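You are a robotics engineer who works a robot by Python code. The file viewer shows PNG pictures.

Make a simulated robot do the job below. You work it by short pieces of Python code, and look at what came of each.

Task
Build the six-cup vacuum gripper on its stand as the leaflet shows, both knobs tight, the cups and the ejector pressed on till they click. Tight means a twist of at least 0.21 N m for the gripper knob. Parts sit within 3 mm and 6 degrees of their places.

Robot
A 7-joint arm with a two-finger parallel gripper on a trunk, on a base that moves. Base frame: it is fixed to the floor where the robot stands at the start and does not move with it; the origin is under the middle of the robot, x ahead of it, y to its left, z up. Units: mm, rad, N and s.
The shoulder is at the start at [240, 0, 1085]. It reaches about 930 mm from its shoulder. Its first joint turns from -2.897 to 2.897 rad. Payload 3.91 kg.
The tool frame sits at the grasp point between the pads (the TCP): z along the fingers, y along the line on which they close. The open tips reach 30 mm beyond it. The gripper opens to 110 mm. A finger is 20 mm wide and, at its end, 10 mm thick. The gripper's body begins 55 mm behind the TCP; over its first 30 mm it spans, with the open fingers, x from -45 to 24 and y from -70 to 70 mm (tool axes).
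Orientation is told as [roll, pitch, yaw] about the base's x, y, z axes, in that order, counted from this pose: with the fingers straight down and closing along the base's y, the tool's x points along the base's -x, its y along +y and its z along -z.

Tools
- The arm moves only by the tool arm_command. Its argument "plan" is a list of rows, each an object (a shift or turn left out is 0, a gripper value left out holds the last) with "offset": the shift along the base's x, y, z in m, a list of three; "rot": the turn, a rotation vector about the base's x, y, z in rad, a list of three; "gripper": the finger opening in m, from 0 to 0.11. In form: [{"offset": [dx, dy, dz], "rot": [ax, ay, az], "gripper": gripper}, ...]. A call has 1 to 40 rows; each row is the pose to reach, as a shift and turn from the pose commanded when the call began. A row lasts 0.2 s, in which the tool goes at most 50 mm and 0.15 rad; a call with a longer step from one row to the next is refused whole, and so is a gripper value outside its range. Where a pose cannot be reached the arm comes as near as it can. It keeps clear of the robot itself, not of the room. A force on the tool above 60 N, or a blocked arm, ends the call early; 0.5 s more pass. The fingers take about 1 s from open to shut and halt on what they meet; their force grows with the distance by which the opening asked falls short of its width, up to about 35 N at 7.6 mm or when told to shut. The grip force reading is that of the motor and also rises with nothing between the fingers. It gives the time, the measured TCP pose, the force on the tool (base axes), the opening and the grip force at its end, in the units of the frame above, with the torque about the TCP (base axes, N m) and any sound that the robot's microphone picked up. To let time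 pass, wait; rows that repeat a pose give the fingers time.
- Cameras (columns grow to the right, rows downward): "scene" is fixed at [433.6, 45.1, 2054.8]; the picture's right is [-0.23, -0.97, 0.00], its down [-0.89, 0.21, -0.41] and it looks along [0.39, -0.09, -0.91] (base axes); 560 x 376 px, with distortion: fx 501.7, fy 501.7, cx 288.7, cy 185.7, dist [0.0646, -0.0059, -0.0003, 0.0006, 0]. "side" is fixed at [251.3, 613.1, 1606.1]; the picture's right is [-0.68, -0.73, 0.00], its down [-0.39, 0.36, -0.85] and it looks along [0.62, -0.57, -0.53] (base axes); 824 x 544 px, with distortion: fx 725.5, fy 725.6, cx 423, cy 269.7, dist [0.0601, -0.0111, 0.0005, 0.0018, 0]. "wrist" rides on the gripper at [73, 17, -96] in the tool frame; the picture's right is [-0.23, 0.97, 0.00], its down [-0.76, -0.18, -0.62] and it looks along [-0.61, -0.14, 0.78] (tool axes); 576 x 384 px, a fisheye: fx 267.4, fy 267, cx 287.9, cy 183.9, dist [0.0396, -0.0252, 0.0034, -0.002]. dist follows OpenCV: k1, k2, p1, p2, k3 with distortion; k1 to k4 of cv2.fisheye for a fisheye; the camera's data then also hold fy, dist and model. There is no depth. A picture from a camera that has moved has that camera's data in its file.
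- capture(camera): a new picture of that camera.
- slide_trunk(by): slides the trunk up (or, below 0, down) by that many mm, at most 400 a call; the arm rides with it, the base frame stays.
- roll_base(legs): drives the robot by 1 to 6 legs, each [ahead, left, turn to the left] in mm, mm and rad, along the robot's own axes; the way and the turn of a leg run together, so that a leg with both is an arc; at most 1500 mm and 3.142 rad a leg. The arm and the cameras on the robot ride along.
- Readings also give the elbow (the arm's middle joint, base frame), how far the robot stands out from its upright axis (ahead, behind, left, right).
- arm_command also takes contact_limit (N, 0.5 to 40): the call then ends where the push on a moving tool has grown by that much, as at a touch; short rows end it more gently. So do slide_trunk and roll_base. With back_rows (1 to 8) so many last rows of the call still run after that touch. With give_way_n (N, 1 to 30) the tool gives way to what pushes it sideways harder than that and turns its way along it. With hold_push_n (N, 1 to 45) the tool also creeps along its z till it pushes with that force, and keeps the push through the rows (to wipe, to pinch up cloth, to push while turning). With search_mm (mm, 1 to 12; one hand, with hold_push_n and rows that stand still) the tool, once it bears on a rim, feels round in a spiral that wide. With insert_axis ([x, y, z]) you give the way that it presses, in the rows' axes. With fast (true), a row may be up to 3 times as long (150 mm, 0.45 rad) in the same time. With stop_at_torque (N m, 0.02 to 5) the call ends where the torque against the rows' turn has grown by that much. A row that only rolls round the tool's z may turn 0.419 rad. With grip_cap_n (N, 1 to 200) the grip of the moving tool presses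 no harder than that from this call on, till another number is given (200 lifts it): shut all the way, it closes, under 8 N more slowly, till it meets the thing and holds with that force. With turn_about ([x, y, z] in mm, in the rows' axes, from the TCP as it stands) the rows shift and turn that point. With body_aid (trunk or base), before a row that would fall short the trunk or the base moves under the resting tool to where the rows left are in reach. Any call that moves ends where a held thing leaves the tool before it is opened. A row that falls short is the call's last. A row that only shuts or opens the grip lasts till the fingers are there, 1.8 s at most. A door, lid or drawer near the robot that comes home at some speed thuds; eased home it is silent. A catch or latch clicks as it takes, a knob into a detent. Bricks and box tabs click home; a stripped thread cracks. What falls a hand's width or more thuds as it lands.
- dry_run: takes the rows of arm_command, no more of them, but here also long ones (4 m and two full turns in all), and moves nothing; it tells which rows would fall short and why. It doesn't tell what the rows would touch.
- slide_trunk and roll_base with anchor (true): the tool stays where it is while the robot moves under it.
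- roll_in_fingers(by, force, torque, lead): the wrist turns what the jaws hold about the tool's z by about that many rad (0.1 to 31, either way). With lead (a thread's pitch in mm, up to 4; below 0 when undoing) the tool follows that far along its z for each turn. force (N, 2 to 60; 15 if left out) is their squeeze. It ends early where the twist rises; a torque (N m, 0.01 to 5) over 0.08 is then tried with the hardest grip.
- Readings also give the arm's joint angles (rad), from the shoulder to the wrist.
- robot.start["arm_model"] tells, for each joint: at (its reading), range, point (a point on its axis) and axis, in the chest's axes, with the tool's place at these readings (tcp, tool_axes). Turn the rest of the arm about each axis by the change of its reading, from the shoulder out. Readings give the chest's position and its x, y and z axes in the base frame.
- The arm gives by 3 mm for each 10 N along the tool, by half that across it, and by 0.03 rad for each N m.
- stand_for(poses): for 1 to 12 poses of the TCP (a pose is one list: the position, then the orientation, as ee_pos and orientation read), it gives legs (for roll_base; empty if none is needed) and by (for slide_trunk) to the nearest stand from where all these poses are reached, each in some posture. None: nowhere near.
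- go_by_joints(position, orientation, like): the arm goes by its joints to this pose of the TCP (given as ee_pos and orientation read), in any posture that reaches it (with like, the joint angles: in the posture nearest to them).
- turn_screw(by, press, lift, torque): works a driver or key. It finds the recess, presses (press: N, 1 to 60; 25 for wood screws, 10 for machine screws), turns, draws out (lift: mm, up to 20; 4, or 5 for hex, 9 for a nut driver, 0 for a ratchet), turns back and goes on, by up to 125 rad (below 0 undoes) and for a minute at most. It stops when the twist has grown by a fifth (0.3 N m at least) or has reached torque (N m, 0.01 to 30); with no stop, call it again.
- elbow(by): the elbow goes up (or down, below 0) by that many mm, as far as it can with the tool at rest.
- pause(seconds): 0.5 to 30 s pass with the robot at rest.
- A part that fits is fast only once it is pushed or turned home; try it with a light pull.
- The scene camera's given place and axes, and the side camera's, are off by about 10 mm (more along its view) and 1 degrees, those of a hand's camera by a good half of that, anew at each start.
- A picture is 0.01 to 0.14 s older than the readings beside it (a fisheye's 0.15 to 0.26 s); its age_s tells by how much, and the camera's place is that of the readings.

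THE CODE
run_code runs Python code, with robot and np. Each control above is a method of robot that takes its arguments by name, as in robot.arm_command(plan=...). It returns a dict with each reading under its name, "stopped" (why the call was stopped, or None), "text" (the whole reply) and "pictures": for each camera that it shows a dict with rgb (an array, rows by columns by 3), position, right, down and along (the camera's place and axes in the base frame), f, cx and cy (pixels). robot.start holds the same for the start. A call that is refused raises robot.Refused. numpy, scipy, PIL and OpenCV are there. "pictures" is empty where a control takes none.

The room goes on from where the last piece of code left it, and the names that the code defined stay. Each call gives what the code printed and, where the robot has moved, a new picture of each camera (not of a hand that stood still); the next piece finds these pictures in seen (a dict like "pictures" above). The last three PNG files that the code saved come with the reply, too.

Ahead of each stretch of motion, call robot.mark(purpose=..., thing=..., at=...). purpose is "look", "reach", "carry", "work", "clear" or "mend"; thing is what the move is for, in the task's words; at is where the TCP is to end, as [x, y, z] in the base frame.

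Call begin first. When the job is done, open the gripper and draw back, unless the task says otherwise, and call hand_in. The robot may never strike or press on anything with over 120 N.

Request:
begin()

```text
The code runs in /workdir/runs/start0.
time_s: 0.0
ee_pos: [373.3, -394.8, 1192.5]
orientation: [0.0, -0.002, 0.0]
force: [0.6, -0.2, 0.9]
moment: [0.0, 0.01, -0.03]
grip_width: 109.8
gripper_force: 0.0
joint angles: [0.222, 2.054, 1.114, 1.731, 0.991, 1.888, 0.977]
elbow: [534.9, -100.2, 1267.1]
trunk travel left (down, up): [-600.0, 82.0]
robot x, y, heading: [-0.8, 1.4, -0.001]
stands out: [613.0, 340.0, 340.0, 465.0]
chest position: [139.8, 0.4, 1085.2]
chest axes: [[1.0, 0.0, 0.0], [0.0, 1.0, 0.0], [0.0, 0.0, 1.0]]
at 0 s; pictures: scene, wrist, side
```

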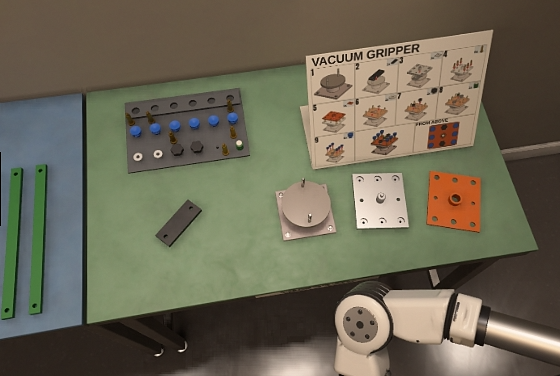

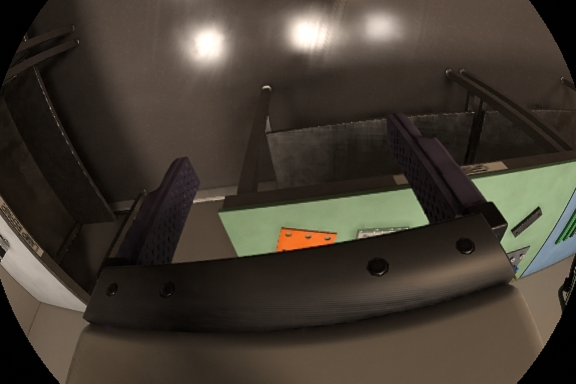

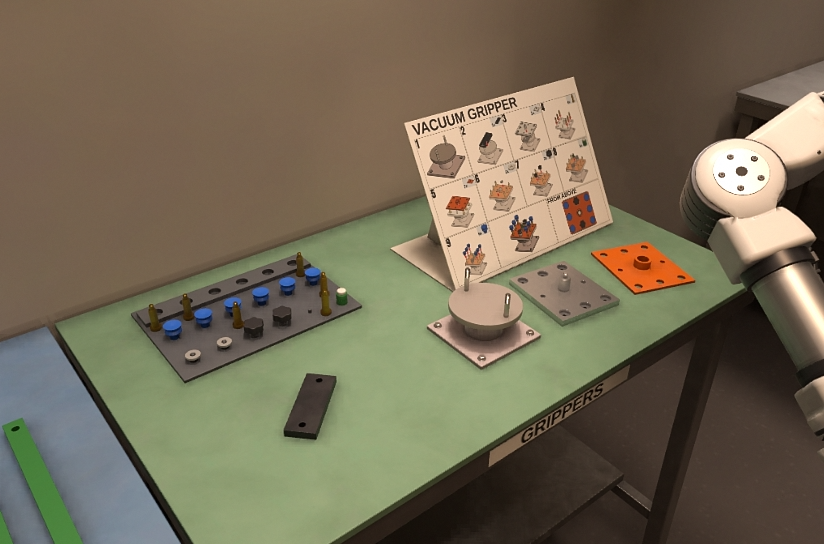

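```python
from PIL import Image
import cv2, os, json
print(robot.start.keys())
for k,v in robot.start.items():
    if k not in ('pictures','text'): print(k, v)
P=robot.start['pictures']
for c in P:
    print(c, {k:(v if k!='rgb' else v.shape) for k,v in P[c].items()})
def crop(rgb,box,s,name):
    im=Image.fromarray(rgb).crop(box)
    im=im.resize((int(im.width*s),int(im.height*s)),Image.LANCZOS); im.save(name); return im
crop(P['side']['rgb'],(395,70,625,300),5,'a.png')
crop(P['scene']['rgb'],(295,20,500,175),6,'b.png')
crop(P['side']['rgb'],(120,240,380,390),5,'c.png')
print(os.listdir('.'))
```

```text
dict_keys(['stopped', 'text', 'time_s', 'ee_pos', 'orientation', 'force', 'moment', 'grip_width', 'gripper_force', 'joint angles', 'elbow', 'trunk travel left (down, up)', 'robot x, y, heading', 'stands out', 'chest position', 'chest axes', 'pictures', 'arm_model'])
stopped None
time_s 0.0
ee_pos [373.3, -394.8, 1192.5]
orientation [0.0, -0.002, 0.0]
force [0.6, -0.2, 0.9]
moment [0.0, 0.01, -0.03]
grip_width 109.8
gripper_force 0.0
joint angles [0.222, 2.054, 1.114, 1.731, 0.991, 1.888, 0.977]
elbow [534.9, -100.2, 1267.1]
trunk travel left (down, up) [-600.0, 82.0]
robot x, y, heading [-0.8, 1.4, -0.001]
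stands out [613.0, 340.0, 340.0, 465.0]
chest position [139.8, 0.4, 1085.2]
chest axes [[1.0, 0.0, 0.0], [0.0, 1.0, 0.0], [0.0, 0.0, 1.0]]
arm_model {'at': [0.22235, 2.05373, 1.11335, 1.73137, 0.99117, 1.88897, 0.97738], 'range': [[-2.86234, 2.86234], [-1.15192, 2.16421], [-2.56563, 2.56563], [0.03491, 2.56563], [-2.86234, 2.86234], [-2.00713, 2.00713], [-3.00197, 3.00197]], 'point': [[100.0, 0.0, 100.0], [100.0, 0.0, 0.0], [193.3, -21.1, 50.2], [396.9, -99.6, 181.0], [363.6, -201.8, 235.3], [233.6, -394.7, 311.7], [233.7, -394.7, 241.7]], 'axis': [[0.0, 0.0, -1.0], [-0.2205, -0.9754, 0.0], [0.8638, -0.1953, 0.4644], [0.309, -0.5227, -0.7945], [-0.531, -0.7879, 0.3119], [0.8294, -0.5587, 0.0008], [0.0012, 0.0004, -1.0]], 'slides': [False, False, False, False, False, False, False], 'tcp': [233.9, -394.6, 106.7], 'tool_axes': [[-1.0, -0.0005, -0.0012], [-0.0005, 1.0, 0.0004], [0.0012, 0.0004, -1.0]]}
scene {'position': array([ 433.6,   45.1, 2054.8]), 'right': array([-0.2338, -0.9723,  0.    ]), 'down': array([-0.8888,  0.2137, -0.4054]), 'along': array([ 0.3942, -0.0948, -0.9141]), 'f': 501.7, 'cx': 288.7, 'cy': 185.7, 'fy': 501.7, 'dist': array([ 0.0646, -0.0059, -0.0003,  0.0006,  0.    ]), 'model': 'radial', 'age_s': 0.038, 'rgb': (376, 560, 3)}
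wrist {'position': array([ 301.5, -377.4, 1286.3]), 'right': array([ 2.266e-01,  9.740e-01, -8.000e-04]), 'down': array([ 0.761 , -0.1765,  0.6243]), 'along': array([ 0.6078, -0.142 , -0.7812]), 'f': 267.4, 'cx': 287.9, 'cy': 183.9, 'fy': 267.0, 'dist': array([ 0.0396, -0.0252,  0.0034, -0.002 ]), 'model': 'fisheye', 'age_s': 0.259, 'rgb': (384, 576, 3)}
side {'position': array([ 251.3,  613.1, 1606.1]), 'right': array([-0.6788, -0.7343,  0.    ]), 'down': array([-0.3918,  0.3623, -0.8457]), 'along': array([ 0.621 , -0.5741, -0.5336]), 'f': 725.5, 'cx': 423.0, 'cy': 269.7, 'fy': 725.6, 'dist': array([ 0.0601, -0.0111,  0.0005,  0.0018,  0.    ]), 'model': 'radial', 'age_s': 0.034, 'rgb': (544, 824, 3)}
['now.json', '.link', '.new', 'a.png', '.mark', 'c.png', '.shown', 'printed.txt', 'pics', 'b.png']
at 0 s; pictures: a.png, b.png, c.png
```

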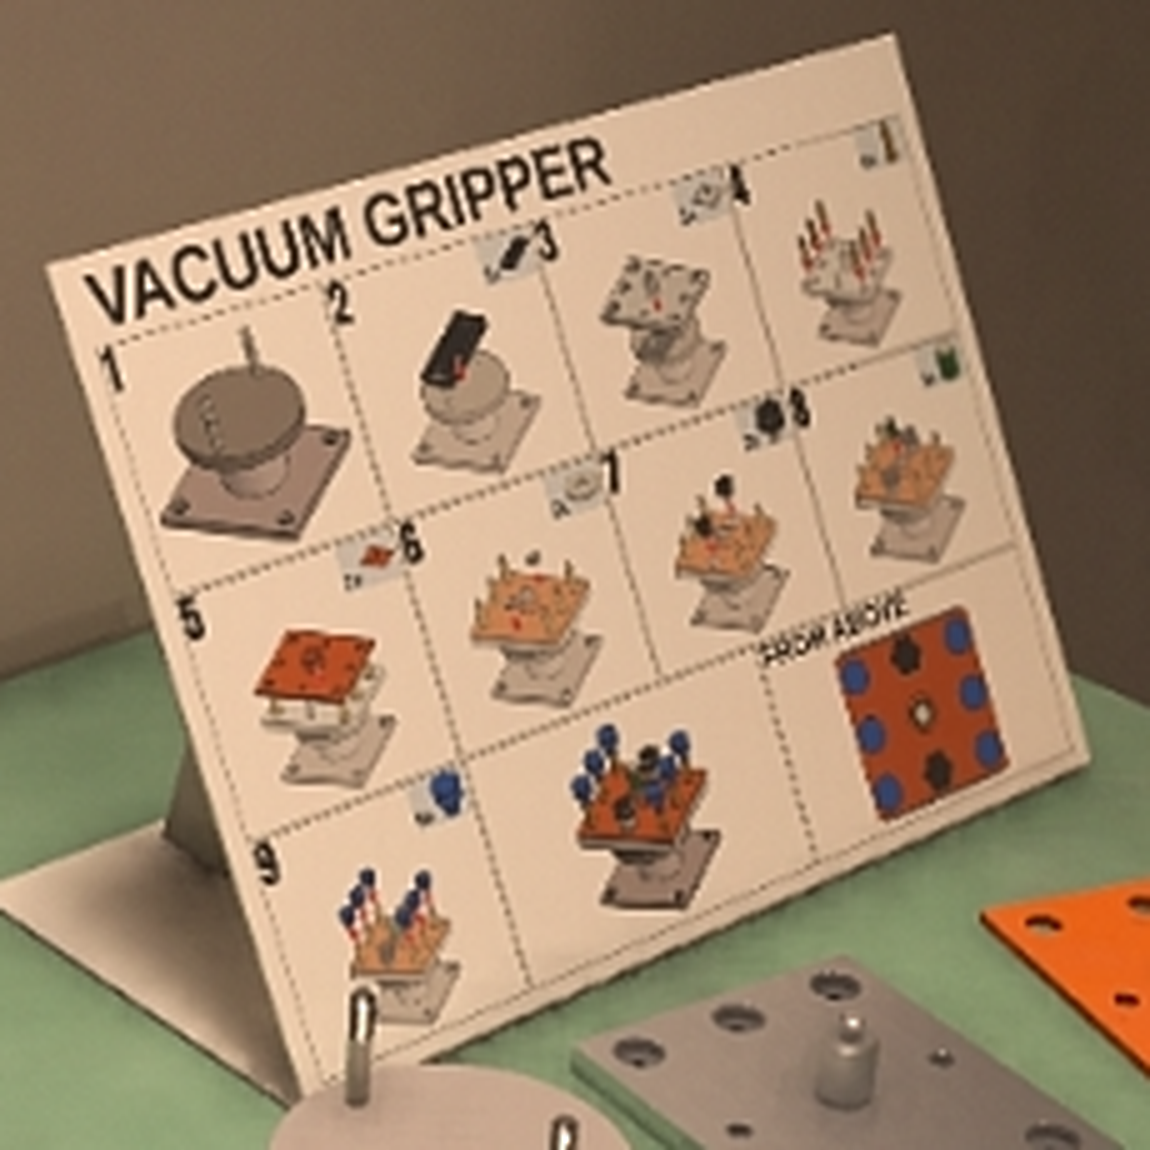

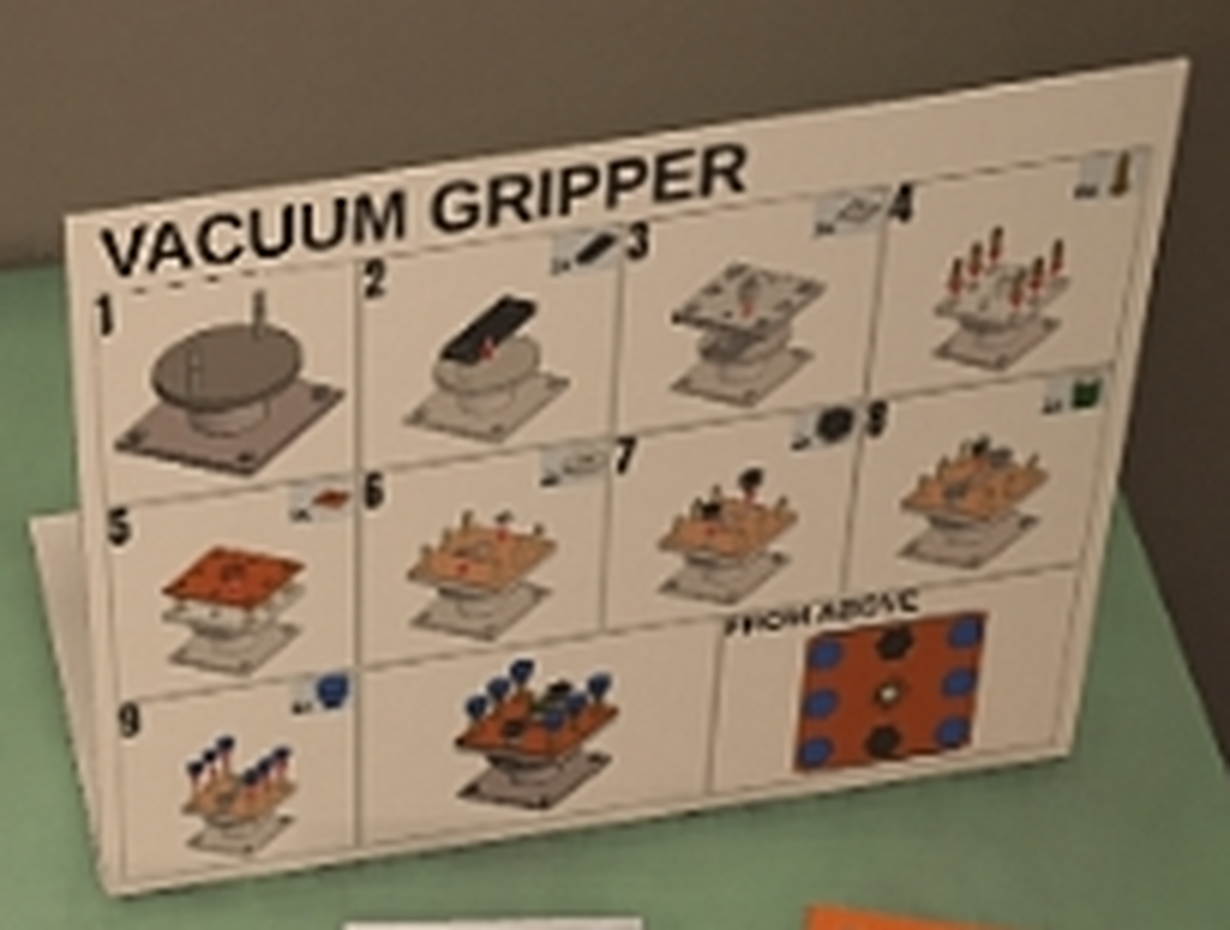

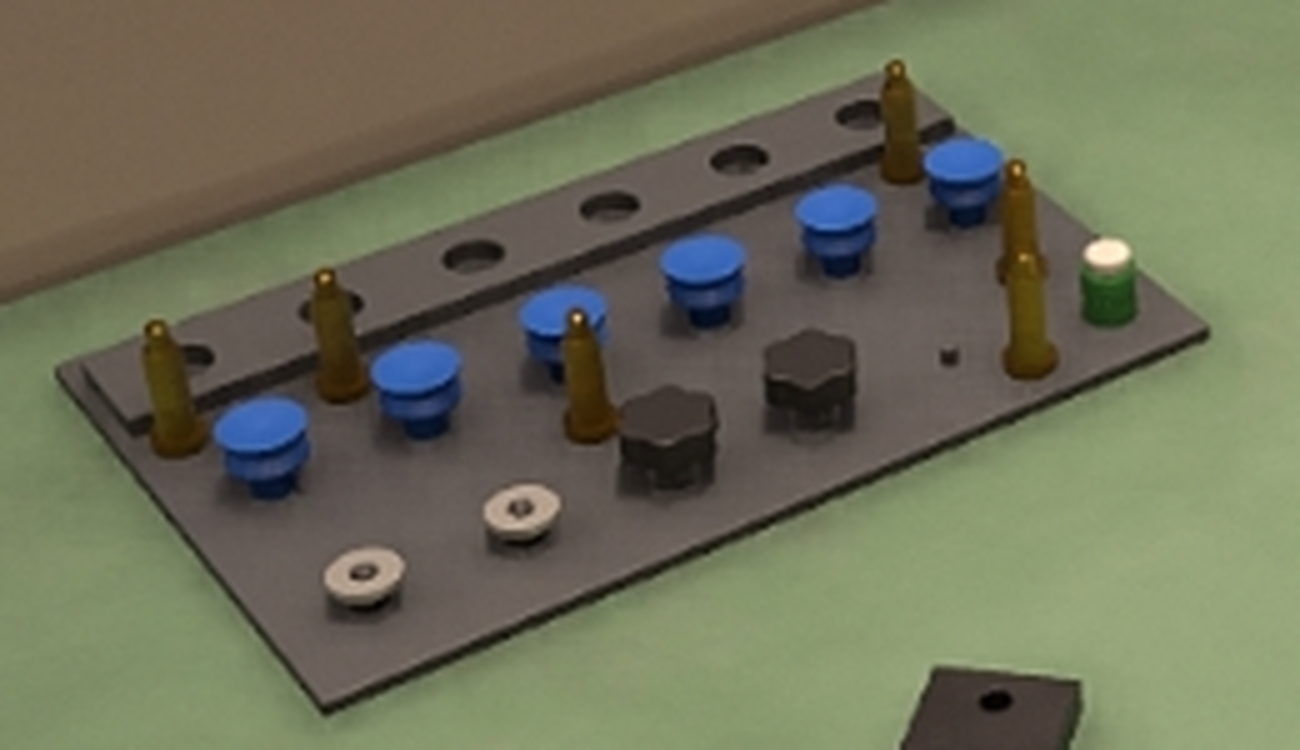

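```python
crop(P['side']['rgb'],(415,230,705,375),5,'a.png')
crop(P['scene']['rgb'],(265,160,495,250),6,'b.png')
crop(P['scene']['rgb'],(115,80,265,255),7,'c.png')
print(os.listdir('pics'))
```

```text
['001_scene.png', '000_scene.png', '000_wrist.json', '000_scene.json', '001_wrist.json', '001_side.png', '001_side.json', '001_wrist.png', '000_wrist.png', '000_side.json', '001_scene.json', '000_side.png']
at 0 s; pictures: a.png, b.png, c.png
```

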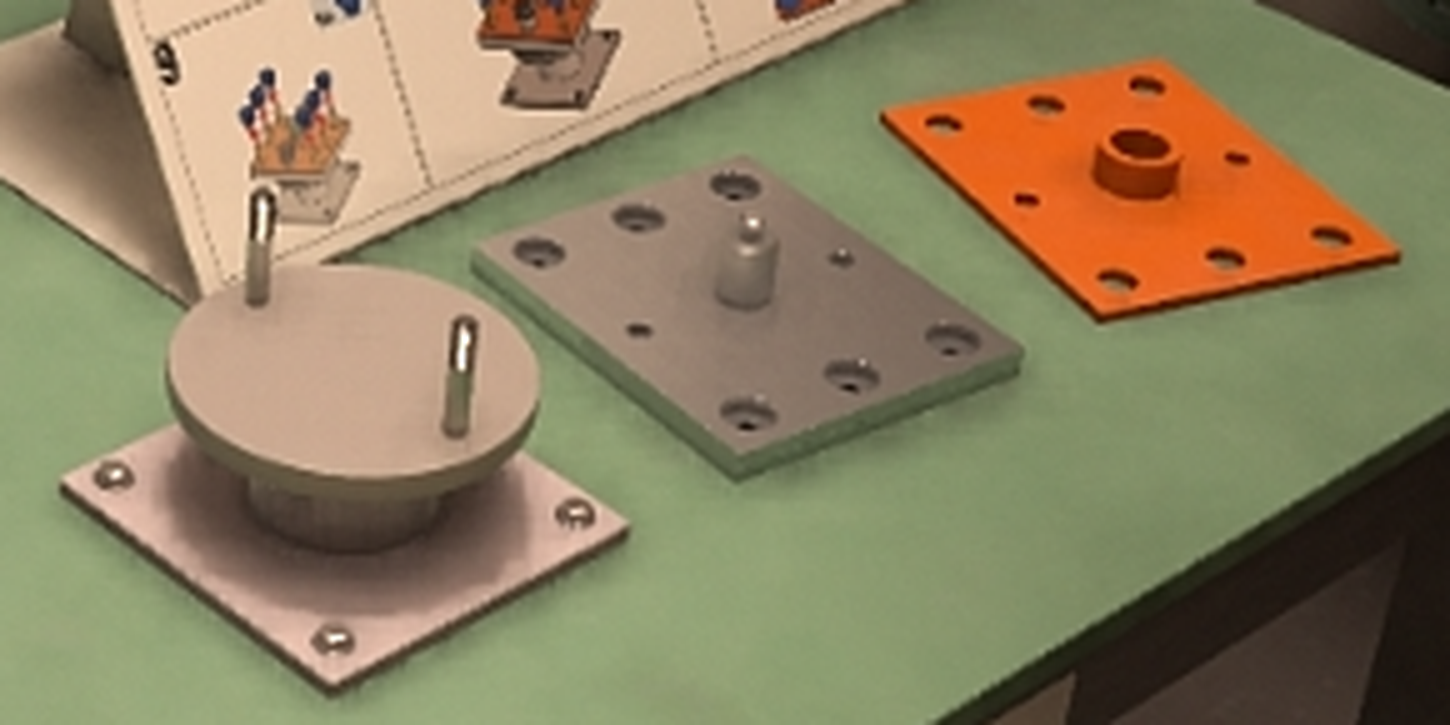

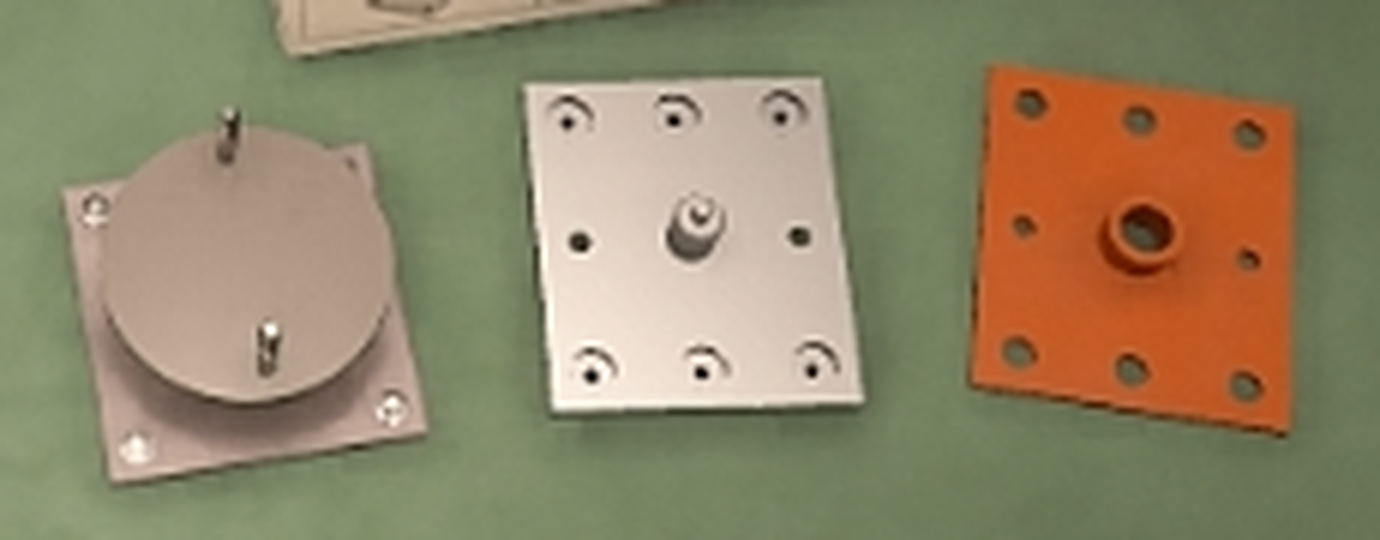

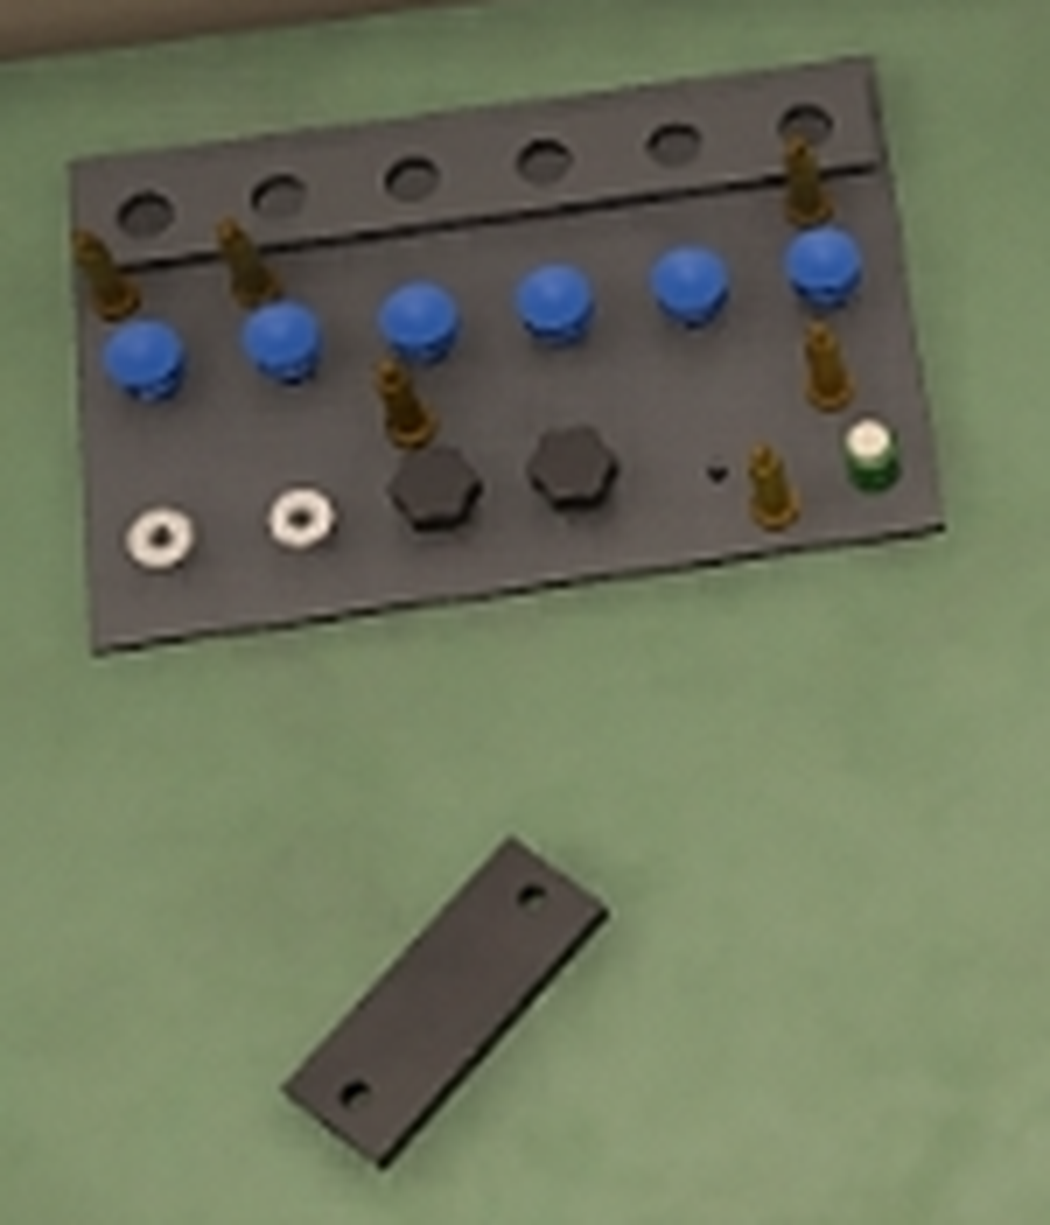

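```python
from scipy.spatial.transform import Rotation as Rot
from scipy.optimize import least_squares
np.set_printoptions(precision=2,suppress=True,linewidth=160)
def camR(c): return np.array([c['right'],c['down'],c['along']],float)
def Kmat(c): return np.array([[c['f'],0,c['cx']],[0,c['fy'],c['cy']],[0,0,1.]])
def ray(c,uv):
    uv=np.array(uv,float).reshape(-1,1,2)
    if c['model']=='fisheye': n=cv2.fisheye.undistortPoints(uv,Kmat(c),np.array(c['dist'],float)[:4])
    else: n=cv2.undistortPoints(uv,Kmat(c),np.array(c['dist'],float))
    n=n.reshape(-1,2); d=np.c_[n,np.ones(len(n))]@camR(c)
    d/=np.linalg.norm(d,axis=1)[:,None]
    return d if len(d)>1 else d[0]
def proj(c,X):
    X=np.array(X,float); one=X.ndim==1
    p=(X.reshape(-1,3)-c['position'])@camR(c).T
    k=c['dist']
    if c['model']=='fisheye':
        r=np.hypot(p[:,0],p[:,1])+1e-12; th=np.arctan2(r,p[:,2])
        td=th*(1+k[0]*th**2+k[1]*th**4+k[2]*th**6+k[3]*th**8)
        x=p[:,0]/r*td; y=p[:,1]/r*td
    else:
        a=p[:,0]/p[:,2]; b=p[:,1]/p[:,2]; r2=a*a+b*b
        s=1+k[0]*r2+k[1]*r2**2+k[4]*r2**3
        x=a*s+2*k[2]*a*b+k[3]*(r2+2*a*a); y=b*s+k[2]*(r2+2*b*b)+2*k[3]*a*b
    uv=np.c_[x*c['f']+c['cx'],y*c['fy']+c['cy']]
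    return uv[0] if one else uv
def tri(obs):
    A=np.zeros((3,3)); b=np.zeros(3)
    for c,uv in obs:
        d=ray(c,uv); M=np.eye(3)-np.outer(d,d); A+=M; b+=M@c['position']
    X=np.linalg.solve(A,b)
    return X,[proj(c,X)-np.array(uv) for c,uv in obs]
def onz(c,uv,z):
    d=ray(c,uv); return c['position']+d*((z-c['position'][2])/d[...,2])[...,None]
def un(box,s,p): return (box[0]+p[0]/s-0.5, box[1]+p[1]/s-0.5)
sA=lambda p:un((415,230),5,p); cB=lambda p:un((265,160),6,p); cC=lambda p:un((115,80),7,p); sC=lambda p:un((120,240),5,p)
M={
'studF_top':(cB((231,112)),sA((264,192))),'studN_top':(cB((270,326)),sA((465,322))),
'studF_bot':(cB((226,157)),sA((257,299))),'studN_bot':(cB((266,368)),sA((456,430))),
'baseNL':(cB((110,481)),sA((331,685))),'baseNR':(cB((426,433)),sA((630,525))),'baseFL':(cB((62,189)),sA((61,484))),
'gFL':(cB((526,84)),sA((472,250))),'gFR':(cB((822,77)),sA((743,155))),'gNL':(cB((555,408)),sA((738,461))),'gNR':(cB((864,402)),sA((1024,351))),
'ghL':(cB((580,242)),sA((639,330))),'ghR':(cB((799,236)),sA((841,258))),'gtop':(cB((701,208)),sA((752,220))),
'oFL':(cB((991,65)),sA((881,113))),'oFR':(cB((1296,107)),sA((1161,58))),'oNL':(cB((971,383)),sA((1100,316))),'oNR':(cB((1290,432)),sA((1400,253))),
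'ohL':(cB((1023,225)),sA((1027,200))),'ohR':(cB((1248,259)),sA((1238,158))),'oring':(cB((1146,228)),sA((1139,146))),
'trayNL':(cC((92,650)),sC((325,706))),'trayNR':(cC((944,523)),sC((1210,328))),'trayFL':(cC((69,161)),sC((56,371))),
'w1':(cC((160,537)),sC((364,572))),'w2':(cC((301,517)),sC((521,508))),
'k1':(cC((435,486)),sC((668,412))),'k2':(cC((573,464)),sC((811,355))),'ej':(cC((868,438)),sC((1107,254))),
'c1':(cC((144,354)),sC((262,423))),'c2':(cC((281,335)),sC((416,366))),'c3':(cC((418,316)),sC((564,310))),'c4':(cC((554,297)),sC((703,259))),'c5':(cC((689,279)),sC((836,208))),'c6':(cC((824,260)),sC((964,161))),
's1t':(cC((85,238)),sC((155,328))),'s2t':(cC((229,226)),sC((324,277))),'s3t':(cC((388,368)),sC((577,318))),'s4t':(cC((799,143)),sC((896,68))),'s5t':(cC((819,328)),sC((1017,168))),'s6t':(cC((763,452)),sC((1024,260))),
's1b':(cC((117,302)),sC((179,438))),'s2b':(cC((255,290)),sC((342,385))),'s3b':(cC((411,428)),sC((591,425))),'s4b':(cC((809,207)),sC((902,168))),'s5b':(cC((829,392)),sC((1022,268))),'s6b':(cC((775,512)),sC((1030,360))),
'sphF':(cC((531,895)),(318.7,379.5)),'sphN':(cC((355,1093)),(301.5,424.3)),
'leafTL':((305.8,55.5),(404.2,122.7)),'leafTR':((492.7,29.5),(573.6,76.3)),'leafBR':((472.7,145.3),(612.6,222.3)),
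}
X0={}
for k,(a,b) in M.items():
    X,r=tri([(P['scene'],a),(P['side'],b)]); X0[k]=X; print(k,X,np.array(r).ravel())
```

```text
studF_top [907.34 -97.69 997.74] [-2.22 -2.38  4.48  1.76]
studN_top [818.04 -90.88 996.51] [-2.03 -2.29  4.36  1.63]
studF_bot [906.54 -96.16 958.2 ] [-2.29 -2.46  4.7   1.84]
studN_bot [816.23 -89.66 958.08] [-2.24 -2.54  4.89  1.83]
baseNL [803.   -23.91 903.73] [-2.16 -2.46  4.93  1.92]
baseNR [ 793.86 -152.39  902.2 ] [-2.22 -2.6   4.95  1.78]
baseFL [931.48 -33.44 902.84] [-2.12 -2.22  4.41  1.79]
gFL [ 933.51 -235.26  902.69] [-2.2  -2.42  4.43  1.63]
gFR [ 908.14 -357.27  902.71] [-2.41 -2.67  4.75  1.58]
gNL [ 792.57 -205.99  901.26] [-2.29 -2.69  5.05  1.74]
gNR [ 766.51 -327.65  901.21] [-2.37 -2.81  5.11  1.57]
ghL [ 858.09 -235.53  906.1 ] [-2.34 -2.65  4.9   1.72]
ghR [ 840.13 -324.21  904.89] [-2.34 -2.67  4.82  1.57]
gtop [ 849.63 -280.22  935.5 ] [-2.19 -2.5   4.51  1.52]
oFL [ 900.   -431.57  894.33] [-2.36 -2.61  4.58  1.44]
oFR [ 853.09 -549.08  892.17] [-2.65 -2.89  5.01  1.37]
oNL [ 766.4  -374.61  894.1 ] [-2.41 -2.83  5.1   1.51]
oNR [ 719.02 -491.92  891.16] [-2.77 -3.18  5.68  1.44]
ohL [ 826.79 -419.01  894.78] [-2.33 -2.65  4.7   1.41]
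ohR [ 792.01 -503.37  893.32] [-2.52 -2.83  4.98  1.34]
oring [ 809.88 -461.71  907.76] [-2.46 -2.78  4.89  1.38]
trayNL [1064.22  316.69  910.79] [-2.7  -2.06  5.41  2.24]
trayNR [1047.13    7.95  904.38] [-2.2  -2.14  4.31  1.84]
trayFL [1273.03  302.35  911.4 ] [-2.7  -2.    5.    2.16]
w1 [1097.17  285.3   922.9 ] [-2.66 -2.06  5.2   2.2 ]
w2 [1094.58  235.33  921.55] [-2.61 -2.12  5.09  2.19]
k1 [1088.82  185.18  935.19] [-2.79 -2.35  5.37  2.34]
k2 [1086.68  135.27  933.89] [-2.58 -2.26  4.95  2.17]
ej [1073.89   28.82  930.5 ] [-2.26 -2.14  4.33  1.89]
c1 [1165.75  279.73  937.05] [-2.9  -2.21  5.49  2.36]
c2 [1163.02  230.38  935.84] [-2.74 -2.18  5.14  2.26]
c3 [1159.8   180.47  935.33] [-2.6  -2.16  4.87  2.17]
c4 [1157.6   130.68  933.4 ] [-2.52 -2.17  4.69  2.1 ]
c5 [1154.28   80.9   932.9 ] [-2.51 -2.24  4.66  2.08]
c6 [1151.86   30.48  931.13] [-2.42 -2.23  4.49  2.  ]
s1t [1206.04  290.68  956.96] [-2.96 -2.2   5.48  2.4 ]
s2t [1199.8   239.21  955.5 ] [-2.64 -2.07  4.86  2.17]
s3t [1128.68  191.65  953.63] [-2.53 -2.09  4.75  2.12]
s4t [1190.54   30.1   951.42] [-2.38 -2.17  4.3   1.97]
s5t [1110.54   37.45  951.11] [-2.18 -2.03  4.08  1.82]
s6t [1066.31   66.77  949.24] [-2.29 -2.13  4.4   1.93]
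s1b [1204.46  291.56  915.98] [-3.03 -2.27  5.71  2.43]
s2b [1198.29  240.75  914.83] [-2.75 -2.16  5.15  2.25]
s3b [1127.49  192.76  913.12] [-2.68 -2.23  5.14  2.24]
s4b [1189.76   31.58  910.7 ] [-2.55 -2.32  4.69  2.09]
s5b [1107.4    39.47  912.62] [-2.53 -2.35  4.82  2.1 ]
s6b [1063.25   68.42  911.54] [-2.61 -2.42  5.09  2.19]
sphF [932.04 177.74 914.72] [-2.34 -2.17  4.95  2.1 ]
sphN [874.68 246.85 914.35] [-2.44 -2.22  5.39  2.25]
leafTL [1118.44 -153.42 1163.21] [-2.05 -2.08  3.43  1.63]
leafTR [1091.31 -576.89 1156.81] [-1.99 -2.1   3.12  1.05]
leafBR [ 943.4  -565.    892.01] [-2.39 -2.56  4.36  1.28]
at 0 s; pictures: none, as the robot has not moved
```

```python
def tri2(a,b): return tri([(P['scene'],a),(P['side'],b)])
print('far left',tri2((87,93),(56,323)))
for uv in [(537,250),(87,322),(300,288),(87,93)]:
    print(uv,onz(P['scene'],uv,897))
for uv in [(745,288),(490,452),(335,543)]:
    print('side',uv,onz(P['side'],uv,897))
for uv in [(219,210),(400,173),(575,148)]:
    print('wrist',uv,onz(P['wrist'],uv,897))
for uv in [(266,88),(450,72)]:
    print('wrist feet',uv,onz(P['wrist'],uv,0))
print(onz(P['scene'],(158,354),0),onz(P['scene'],(183,349),0),onz(P['scene'],(437,283),0))
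poses=[[1205,291,950,0,0,0],[1190,31,950,0,0,0],[810,-462,930,0,0,0],[860,-92,1000,0,0,0],[860,-92,1100,0,0,0],[903,212,930,0,0,-0.87],[1205,291,1050,0,0,0]]
r=robot.stand_for(poses=poses); print(r)
crop(P['wrist']['rgb'],(0,0,576,384),2.5,'a.png')
crop(P['scene']['rgb'],(0,0,560,376),2.5,'b.png')
```

```text
far left (array([1327.07,  397.14,  910.8 ]), [array([-3.36, -2.27]), array([6.28, 2.56])])
(537, 250) [ 635.43 -603.95  897.  ]
(87, 322) [715.16 439.23 897.  ]
(300, 288) [675.46 -39.89 897.  ]
(87, 93) [1328.58  393.29  897.  ]
side (745, 288) [ 652.83 -520.61  897.  ]
side (490, 452) [689.82  88.75 897.  ]
side (335, 543) [716.01 320.53 897.  ]
wrist (219, 210) [ 639.66 -603.    897.  ]
wrist (400, 173) [ 626.69 -234.43  897.  ]
wrist (575, 148) [657.4  318.74 897.  ]
wrist feet (266, 88) [ 686.27 -579.02    0.  ]
wrist feet (450, 72) [757.25 395.49   0.  ]
[746.02 489.6    0.  ] [740.92 393.68   0.  ] [ 753.88 -656.42    0.  ]
{'stopped': None, 'text': 'legs: [[450.0, 75.0, 0.0]]\nby: -100.0', 'legs': [[450.0, 75.0, 0.0]], 'by': -100.0, 'pictures': {}}
at 0 s; pictures: scene, wrist, side, a.png, b.png
```

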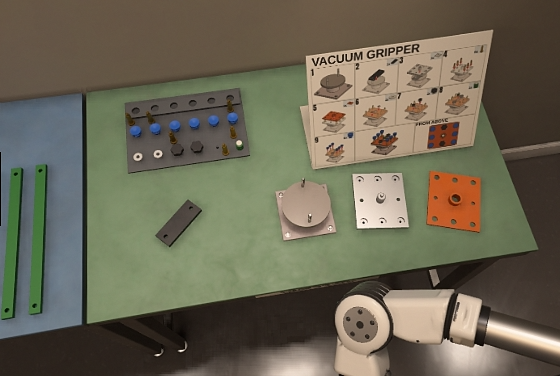

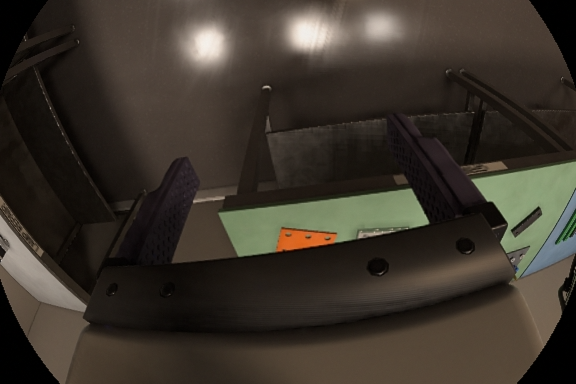

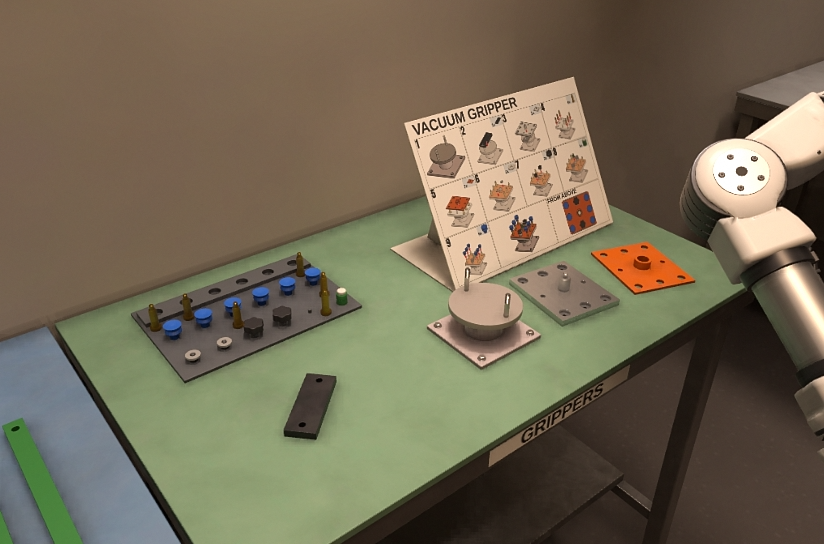

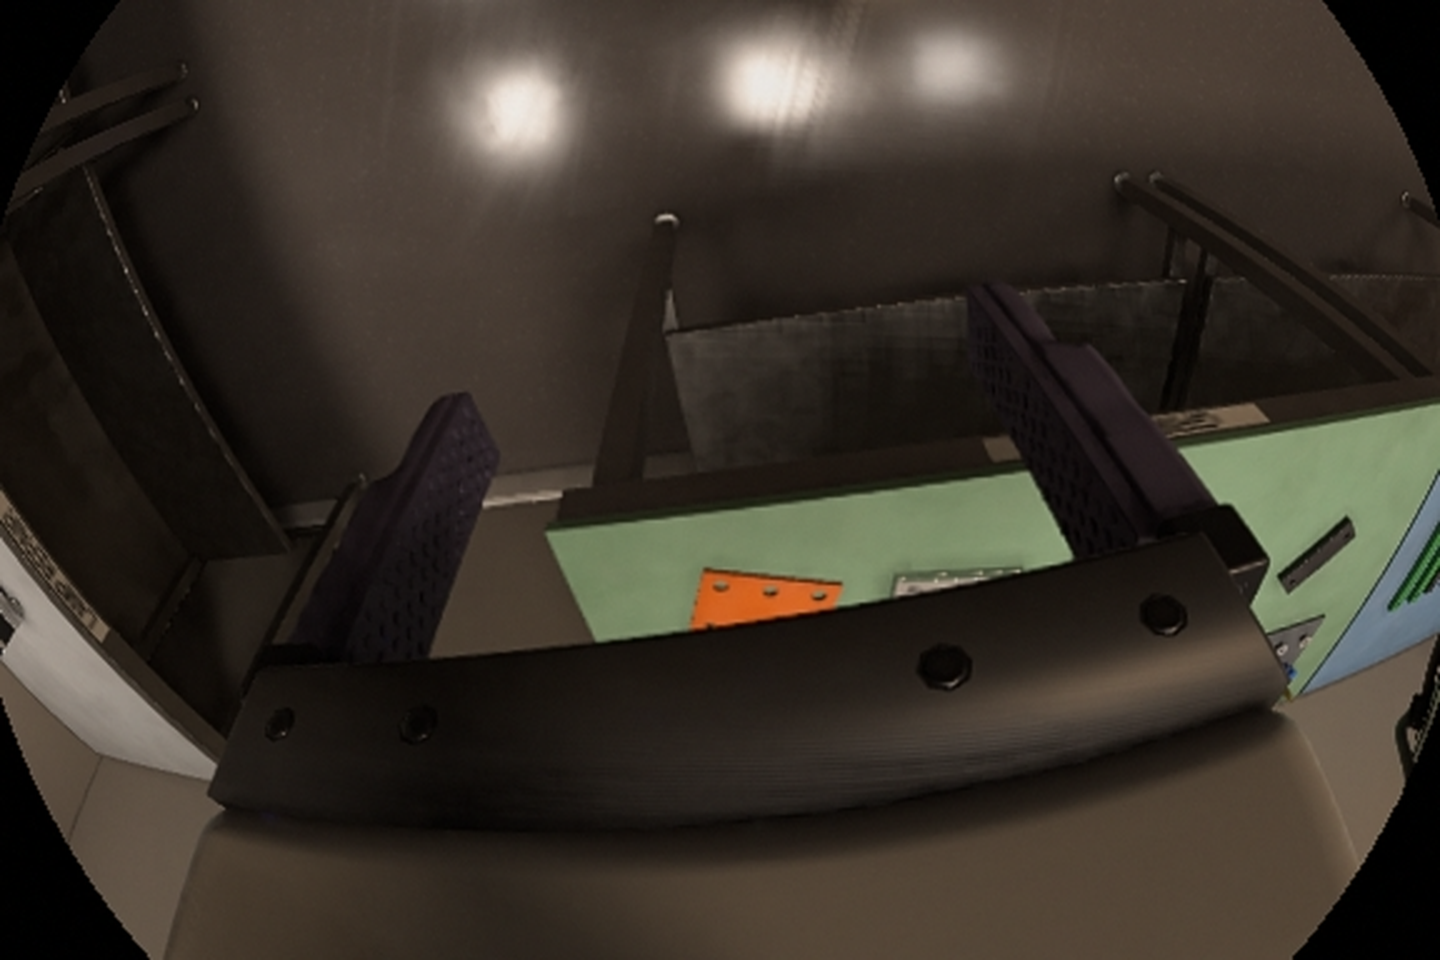

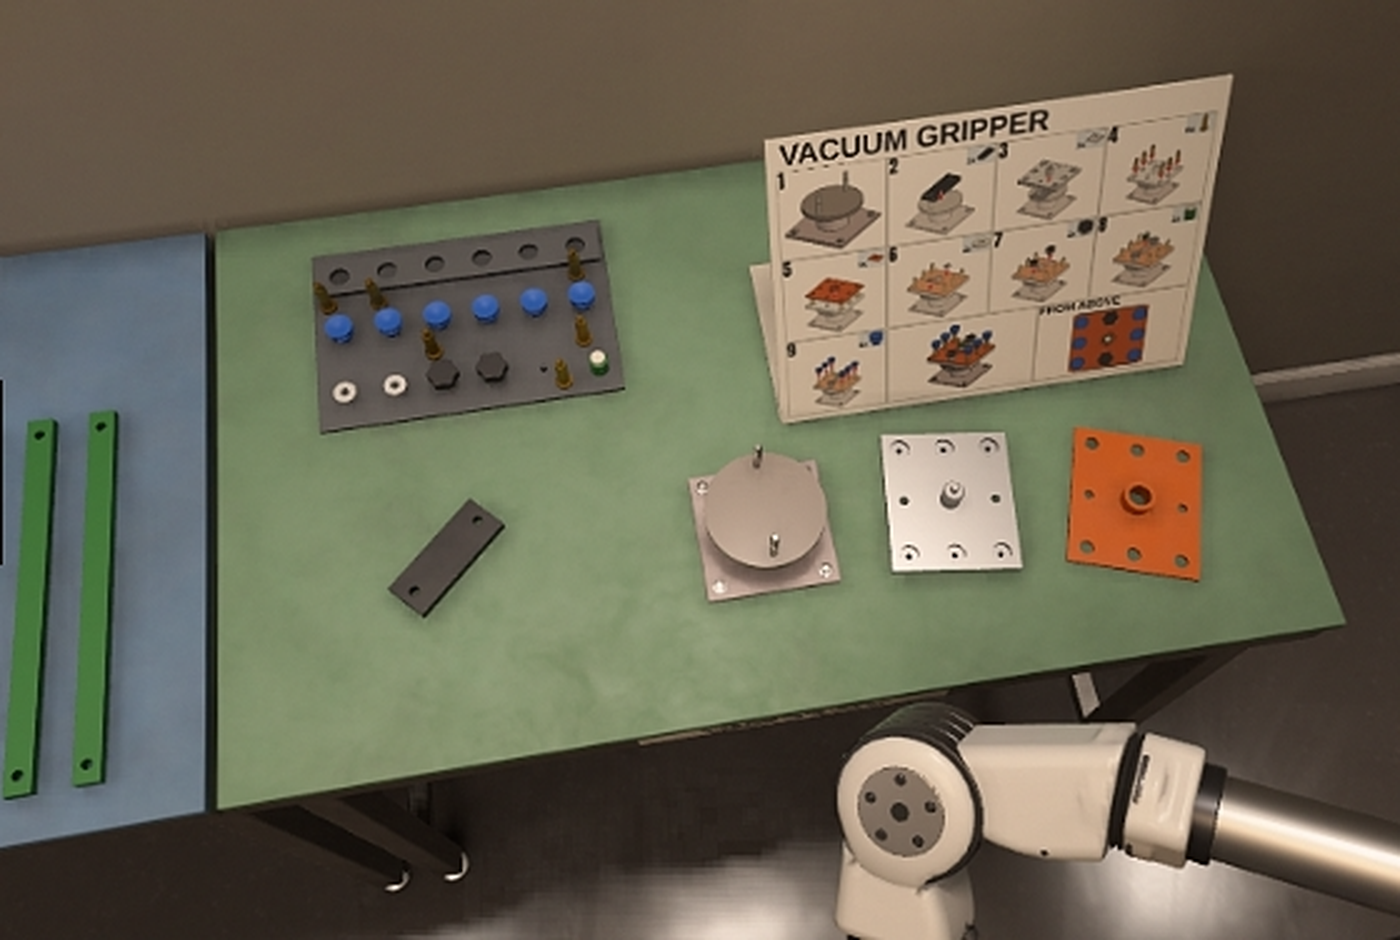

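```python
print('shelf corner',tri([(P['wrist'],(267,133)),(P['side'],(622,475))]))
AM=robot.start['arm_model']; q0=np.array(AM['at']); RNG=np.array(AM['range'])
AP=np.array(AM['point']); AX=np.array(AM['axis']); AX/=np.linalg.norm(AX,axis=1)[:,None]
def fk(q):
    R=np.eye(3); t=np.zeros(3); pts=[]
    for i in range(7):
        pts.append(R@AP[i]+t)
        Ri=Rot.from_rotvec(AX[i]*(q[i]-q0[i])).as_matrix(); ti=AP[i]-Ri@AP[i]
        t=R@ti+t; R=R@Ri
    return R@np.array(AM['tcp'])+t, R@np.array(AM['tool_axes']).T, np.array(pts)
R0=np.diag([-1.,1,-1])
def Rof(o): return Rot.from_euler('xyz',o).as_matrix()@R0
def ik(p,R,chest,qi):
    mid=RNG.mean(1); half=(RNG[:,1]-RNG[:,0])/2
    def f(q):
        a,b,_=fk(q)
        return np.r_[a+chest-p,200*Rot.from_matrix(b@R.T).as_rotvec(),1.0*((q-mid)/half)**4,0.1*(q-qi)]
    s=least_squares(f,np.clip(qi,RNG[:,0]+1e-3,RNG[:,1]-1e-3),bounds=(RNG[:,0],RNG[:,1]))
    return s.x,np.linalg.norm(s.fun[:6])
for base in [(350,50,0),(370,60,0)]:
    chest=np.array([140+base[0],base[1],1085+base[2]]); print(base)
    q=q0.copy()
    for p in [[860,-92,1100,0],[903,212,930,-0.87],[860,-92,985,-0.07],[850,-280,935,-0.2],[850,-280,935,1.37],[860,-92,1000,-1.64],[860,-92,1000,1.5],[810,-462,925,-.39],[810,-462,925,1.18],[1205,291,950,0],[1205,291,1050,0],[1190,31,950,0]]:
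        q,e=ik(np.array(p[:3]),Rof([0,0,p[3]]),chest,q0); print(p,q,round(e,2),fk(q)[2][3]+chest)
```

```text
shelf corner (array([ 836.03, -598.86,  212.74]), [array([0.18, 1.37]), array([1.7 , 2.26])])
(350, 50, 0)
[860, -92, 1100, 0] [-0.76  1.9   1.02  2.24  0.96  1.75  1.51] 0.0 [ 852.33  259.41 1219.76]
[903, 212, 930, -0.87] [-1.49  1.34  1.29  2.35  1.57  2.    3.  ] 47.53 [ 653.16  398.93 1013.69]
[860, -92, 985, -0.07] [-0.77  1.78  1.29  2.41  1.23  1.6   1.53] 0.01 [ 865.31  269.03 1169.04]
[850, -280, 935, -0.2] [-0.15  1.73  1.51  2.09  1.4   1.54  1.4 ] 0.0 [ 946.26   68.6  1144.71]
[850, -280, 935, 1.37] [-0.15  1.73  1.51  2.09  1.4   1.54 -0.16] 0.0 [ 946.19   68.63 1145.11]
[860, -92, 1000, -1.64] [-0.65  1.49  1.13  2.4   1.29  1.92  3.  ] 0.03 [ 896.01  242.4  1071.82]
[860, -92, 1000, 1.5] [-0.77  1.8   1.25  2.4   1.18  1.61 -0.03] 0.0 [ 863.27  268.55 1176.59]
[810, -462, 925, -0.39] [0.38 1.71 1.6  1.57 1.43 1.54 1.59] 0.0 [ 908.45 -114.01 1135.21]
[810, -462, 925, 1.18] [0.38 1.71 1.6  1.57 1.43 1.54 0.02] 0.0 [ 908.39 -114.   1135.63]
[1205, 291, 950, 0] [-0.88  1.64  1.47  1.01  1.57  1.69  3.  ] 0.63 [ 845.54  304.51 1112.48]
[1205, 291, 1050, 0] [-0.84  1.74  1.35  0.94  1.57  1.83  3.  ] 7.94 [ 850.66  290.97 1154.42]
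[1190, 31, 950, 0] [-0.65  1.73  1.58  1.36  1.41  1.59  2.43] 0.0 [ 893.74  238.12 1141.42]
(370, 60, 0)
[860, -92, 1100, 0] [-0.72  1.9   1.    2.28  0.94  1.75  1.43] 0.0 [ 880.21  258.97 1220.01]
[903, 212, 930, -0.87] [-1.52  1.33  1.29  2.41  1.55  2.01  3.  ] 40.31 [ 661.94  409.6  1008.11]
[860, -92, 985, -0.07] [-0.73  1.78  1.28  2.45  1.21  1.59  1.45] 0.01 [ 894.03  267.48 1169.32]
[850, -280, 935, -0.2] [-0.11  1.73  1.51  2.1   1.4   1.54  1.35] 0.0 [ 966.71   62.29 1144.84]
[850, -280, 935, 1.37] [-0.11  1.73  1.51  2.1   1.4   1.54 -0.22] 0.0 [ 966.65   62.33 1145.21]
[860, -92, 1000, -1.64] [-0.68  1.68  1.19  2.43  1.21  1.73  2.98] 0.01 [ 907.11  259.93 1135.81]
[860, -92, 1000, 1.5] [-0.73  1.8   1.23  2.43  1.17  1.61 -0.11] 0.01 [ 891.93  267.17 1176.8 ]
[810, -462, 925, -0.39] [0.42 1.71 1.6  1.56 1.43 1.54 1.55] 0.0 [ 920.97 -117.8  1135.15]
[810, -462, 925, 1.18] [ 0.42  1.71  1.6   1.56  1.43  1.54 -0.02] 0.0 [ 920.91 -117.79 1135.55]
[1205, 291, 950, 0] [-0.95  1.7   1.57  1.15  1.45  1.62  2.94] 0.01 [ 846.06  329.95 1132.23]
[1205, 291, 1050, 0] [-0.91  1.83  1.5   1.04  1.38  1.76  2.98] 0.01 [ 851.8   311.84 1179.56]
[1190, 31, 950, 0] [-0.68  1.73  1.57  1.45  1.41  1.59  2.37] 0.0 [ 907.77  256.95 1143.06]
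at 0 s; pictures: none, as the robot has not moved
```

```python
LOG=[]   # wrist pictures with the pose at which they were taken
S={}
def upd(r,show=True):
    for k in ('ee_pos','orientation','force','moment','grip_width','gripper_force','joint angles','elbow'):
        if k in r: S[k]=np.array(r[k],float)
    S['last']=r
    if show:
        t=[l for l in r['text'].split('\n') if not l.startswith(('chest','stands','trunk','robot x'))]
        print(' | '.join(t))
    return r
def snap(name):
    r=robot.capture(camera='wrist'); c=dict(r['pictures']['wrist'])
    c['name']=name; c['p']=np.array(r.get('ee_pos',S['ee_pos']),float); c['o']=np.array(r.get('orientation',S['orientation']),float); c['gw']=float(S['grip_width'])
    LOG.append(c); W[name]=c; return c
W={}
c=dict(P['wrist']); c.update(name='start',p=np.array(robot.start['ee_pos']),o=np.array(robot.start['orientation']),gw=109.8); LOG.append(c); W['start']=c
robot.mark(purpose='reach',thing='spacer',at=[743,-350,1192])
r=upd(robot.roll_base(legs=[[370,45,0]]))
print(r['text'])
rc=robot.capture(camera='wrist'); print(rc.keys(), rc['text'])
c=snap('a1'); print({k:v for k,v in c.items() if k!='rgb'})
```

```text
time_s: 2.7 | ee_pos: [740.7, -351.2, 1193.0] | orientation: [0.001, 0.001, -0.004] | force: [0.4, 0.6, 0.4] | moment: [-0.05, 0.04, -0.03] | grip_width: 109.8 | gripper_force: 0.1 | joint angles: [0.222, 2.054, 1.114, 1.731, 0.991, 1.888, 0.977] | elbow: [906.8, -56.5, 1267.3]
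time_s: 2.7
ee_pos: [740.7, -351.2, 1193.0]
orientation: [0.001, 0.001, -0.004]
force: [0.4, 0.6, 0.4]
moment: [-0.05, 0.04, -0.03]
grip_width: 109.8
gripper_force: 0.1
joint angles: [0.222, 2.054, 1.114, 1.731, 0.991, 1.888, 0.977]
elbow: [906.8, -56.5, 1267.3]
trunk travel left (down, up): [-600.0, 82.0]
robot x, y, heading: [368.6, 45.4, -0.006]
stands out: [613.0, 340.0, 340.0, 465.0]
chest position: [507.5, 43.5, 1085.0]
chest axes: [[1.0, -0.0035, -0.0004], [0.0035, 1.0, 0.0], [0.0004, 0.0, 1.0]]
dict_keys(['stopped', 'text', 'taken', 'pictures']) taken
{'position': array([ 667.9, -336.3, 1286.9]), 'right': array([0.23, 0.97, 0.  ]), 'down': array([ 0.76, -0.18,  0.62]), 'along': array([ 0.61, -0.14, -0.78]), 'f': 267.4, 'cx': 287.9, 'cy': 183.9, 'fy': 267.0, 'dist': array([ 0.04, -0.03,  0.  , -0.  ]), 'model': 'fisheye', 'age_s': 0.26, 'name': 'a1', 'p': array([ 740.7, -351.2, 1193. ]), 'o': array([ 0.,  0., -0.]), 'gw': 109.8}
at 3 s; pictures: scene, wrist, side
```

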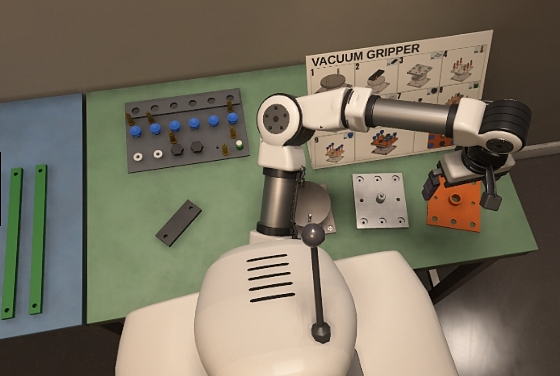

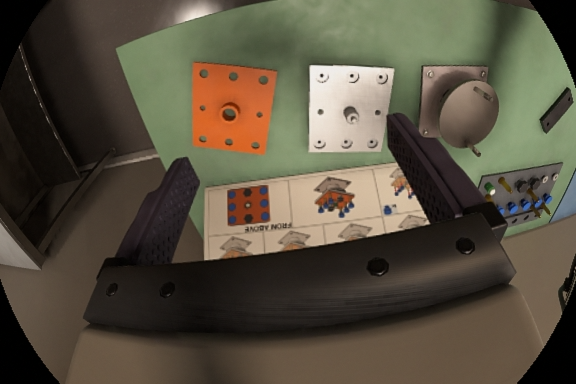

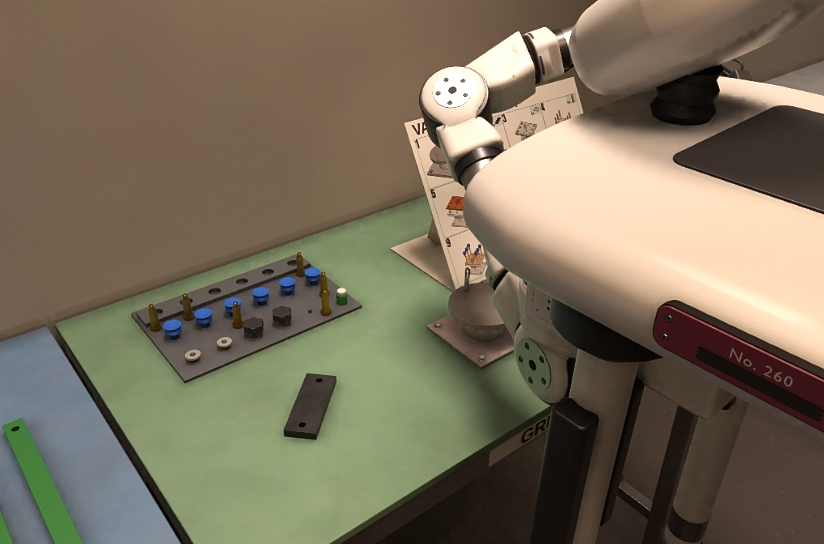

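```python
np.set_printoptions(precision=4,suppress=True,linewidth=160)
for c in LOG:
    R=Rof(c['o']); print(c['name'],R.T@(c['position']-c['p']),(camR(c)@R).ravel())
print(rc['text'])
crop(W['a1']['rgb'],(180,50,400,170),6,'a.png')
crop(W['a1']['rgb'],(400,50,576,230),6,'b.png')
crop(W['a1']['rgb'],(200,160,440,260),6,'c.png')
```

```text
start [ 71.6123  17.4    -93.9434] [-0.2266  0.974   0.0013 -0.7622 -0.1765 -0.6228 -0.6062 -0.142   0.7824]
a1 [ 72.9529  14.7025 -93.8124] [-0.2275  0.9738 -0.0003 -0.7604 -0.1778 -0.6246 -0.6084 -0.142   0.781 ]
taken
at 3 s; pictures: a.png, b.png, c.png
```

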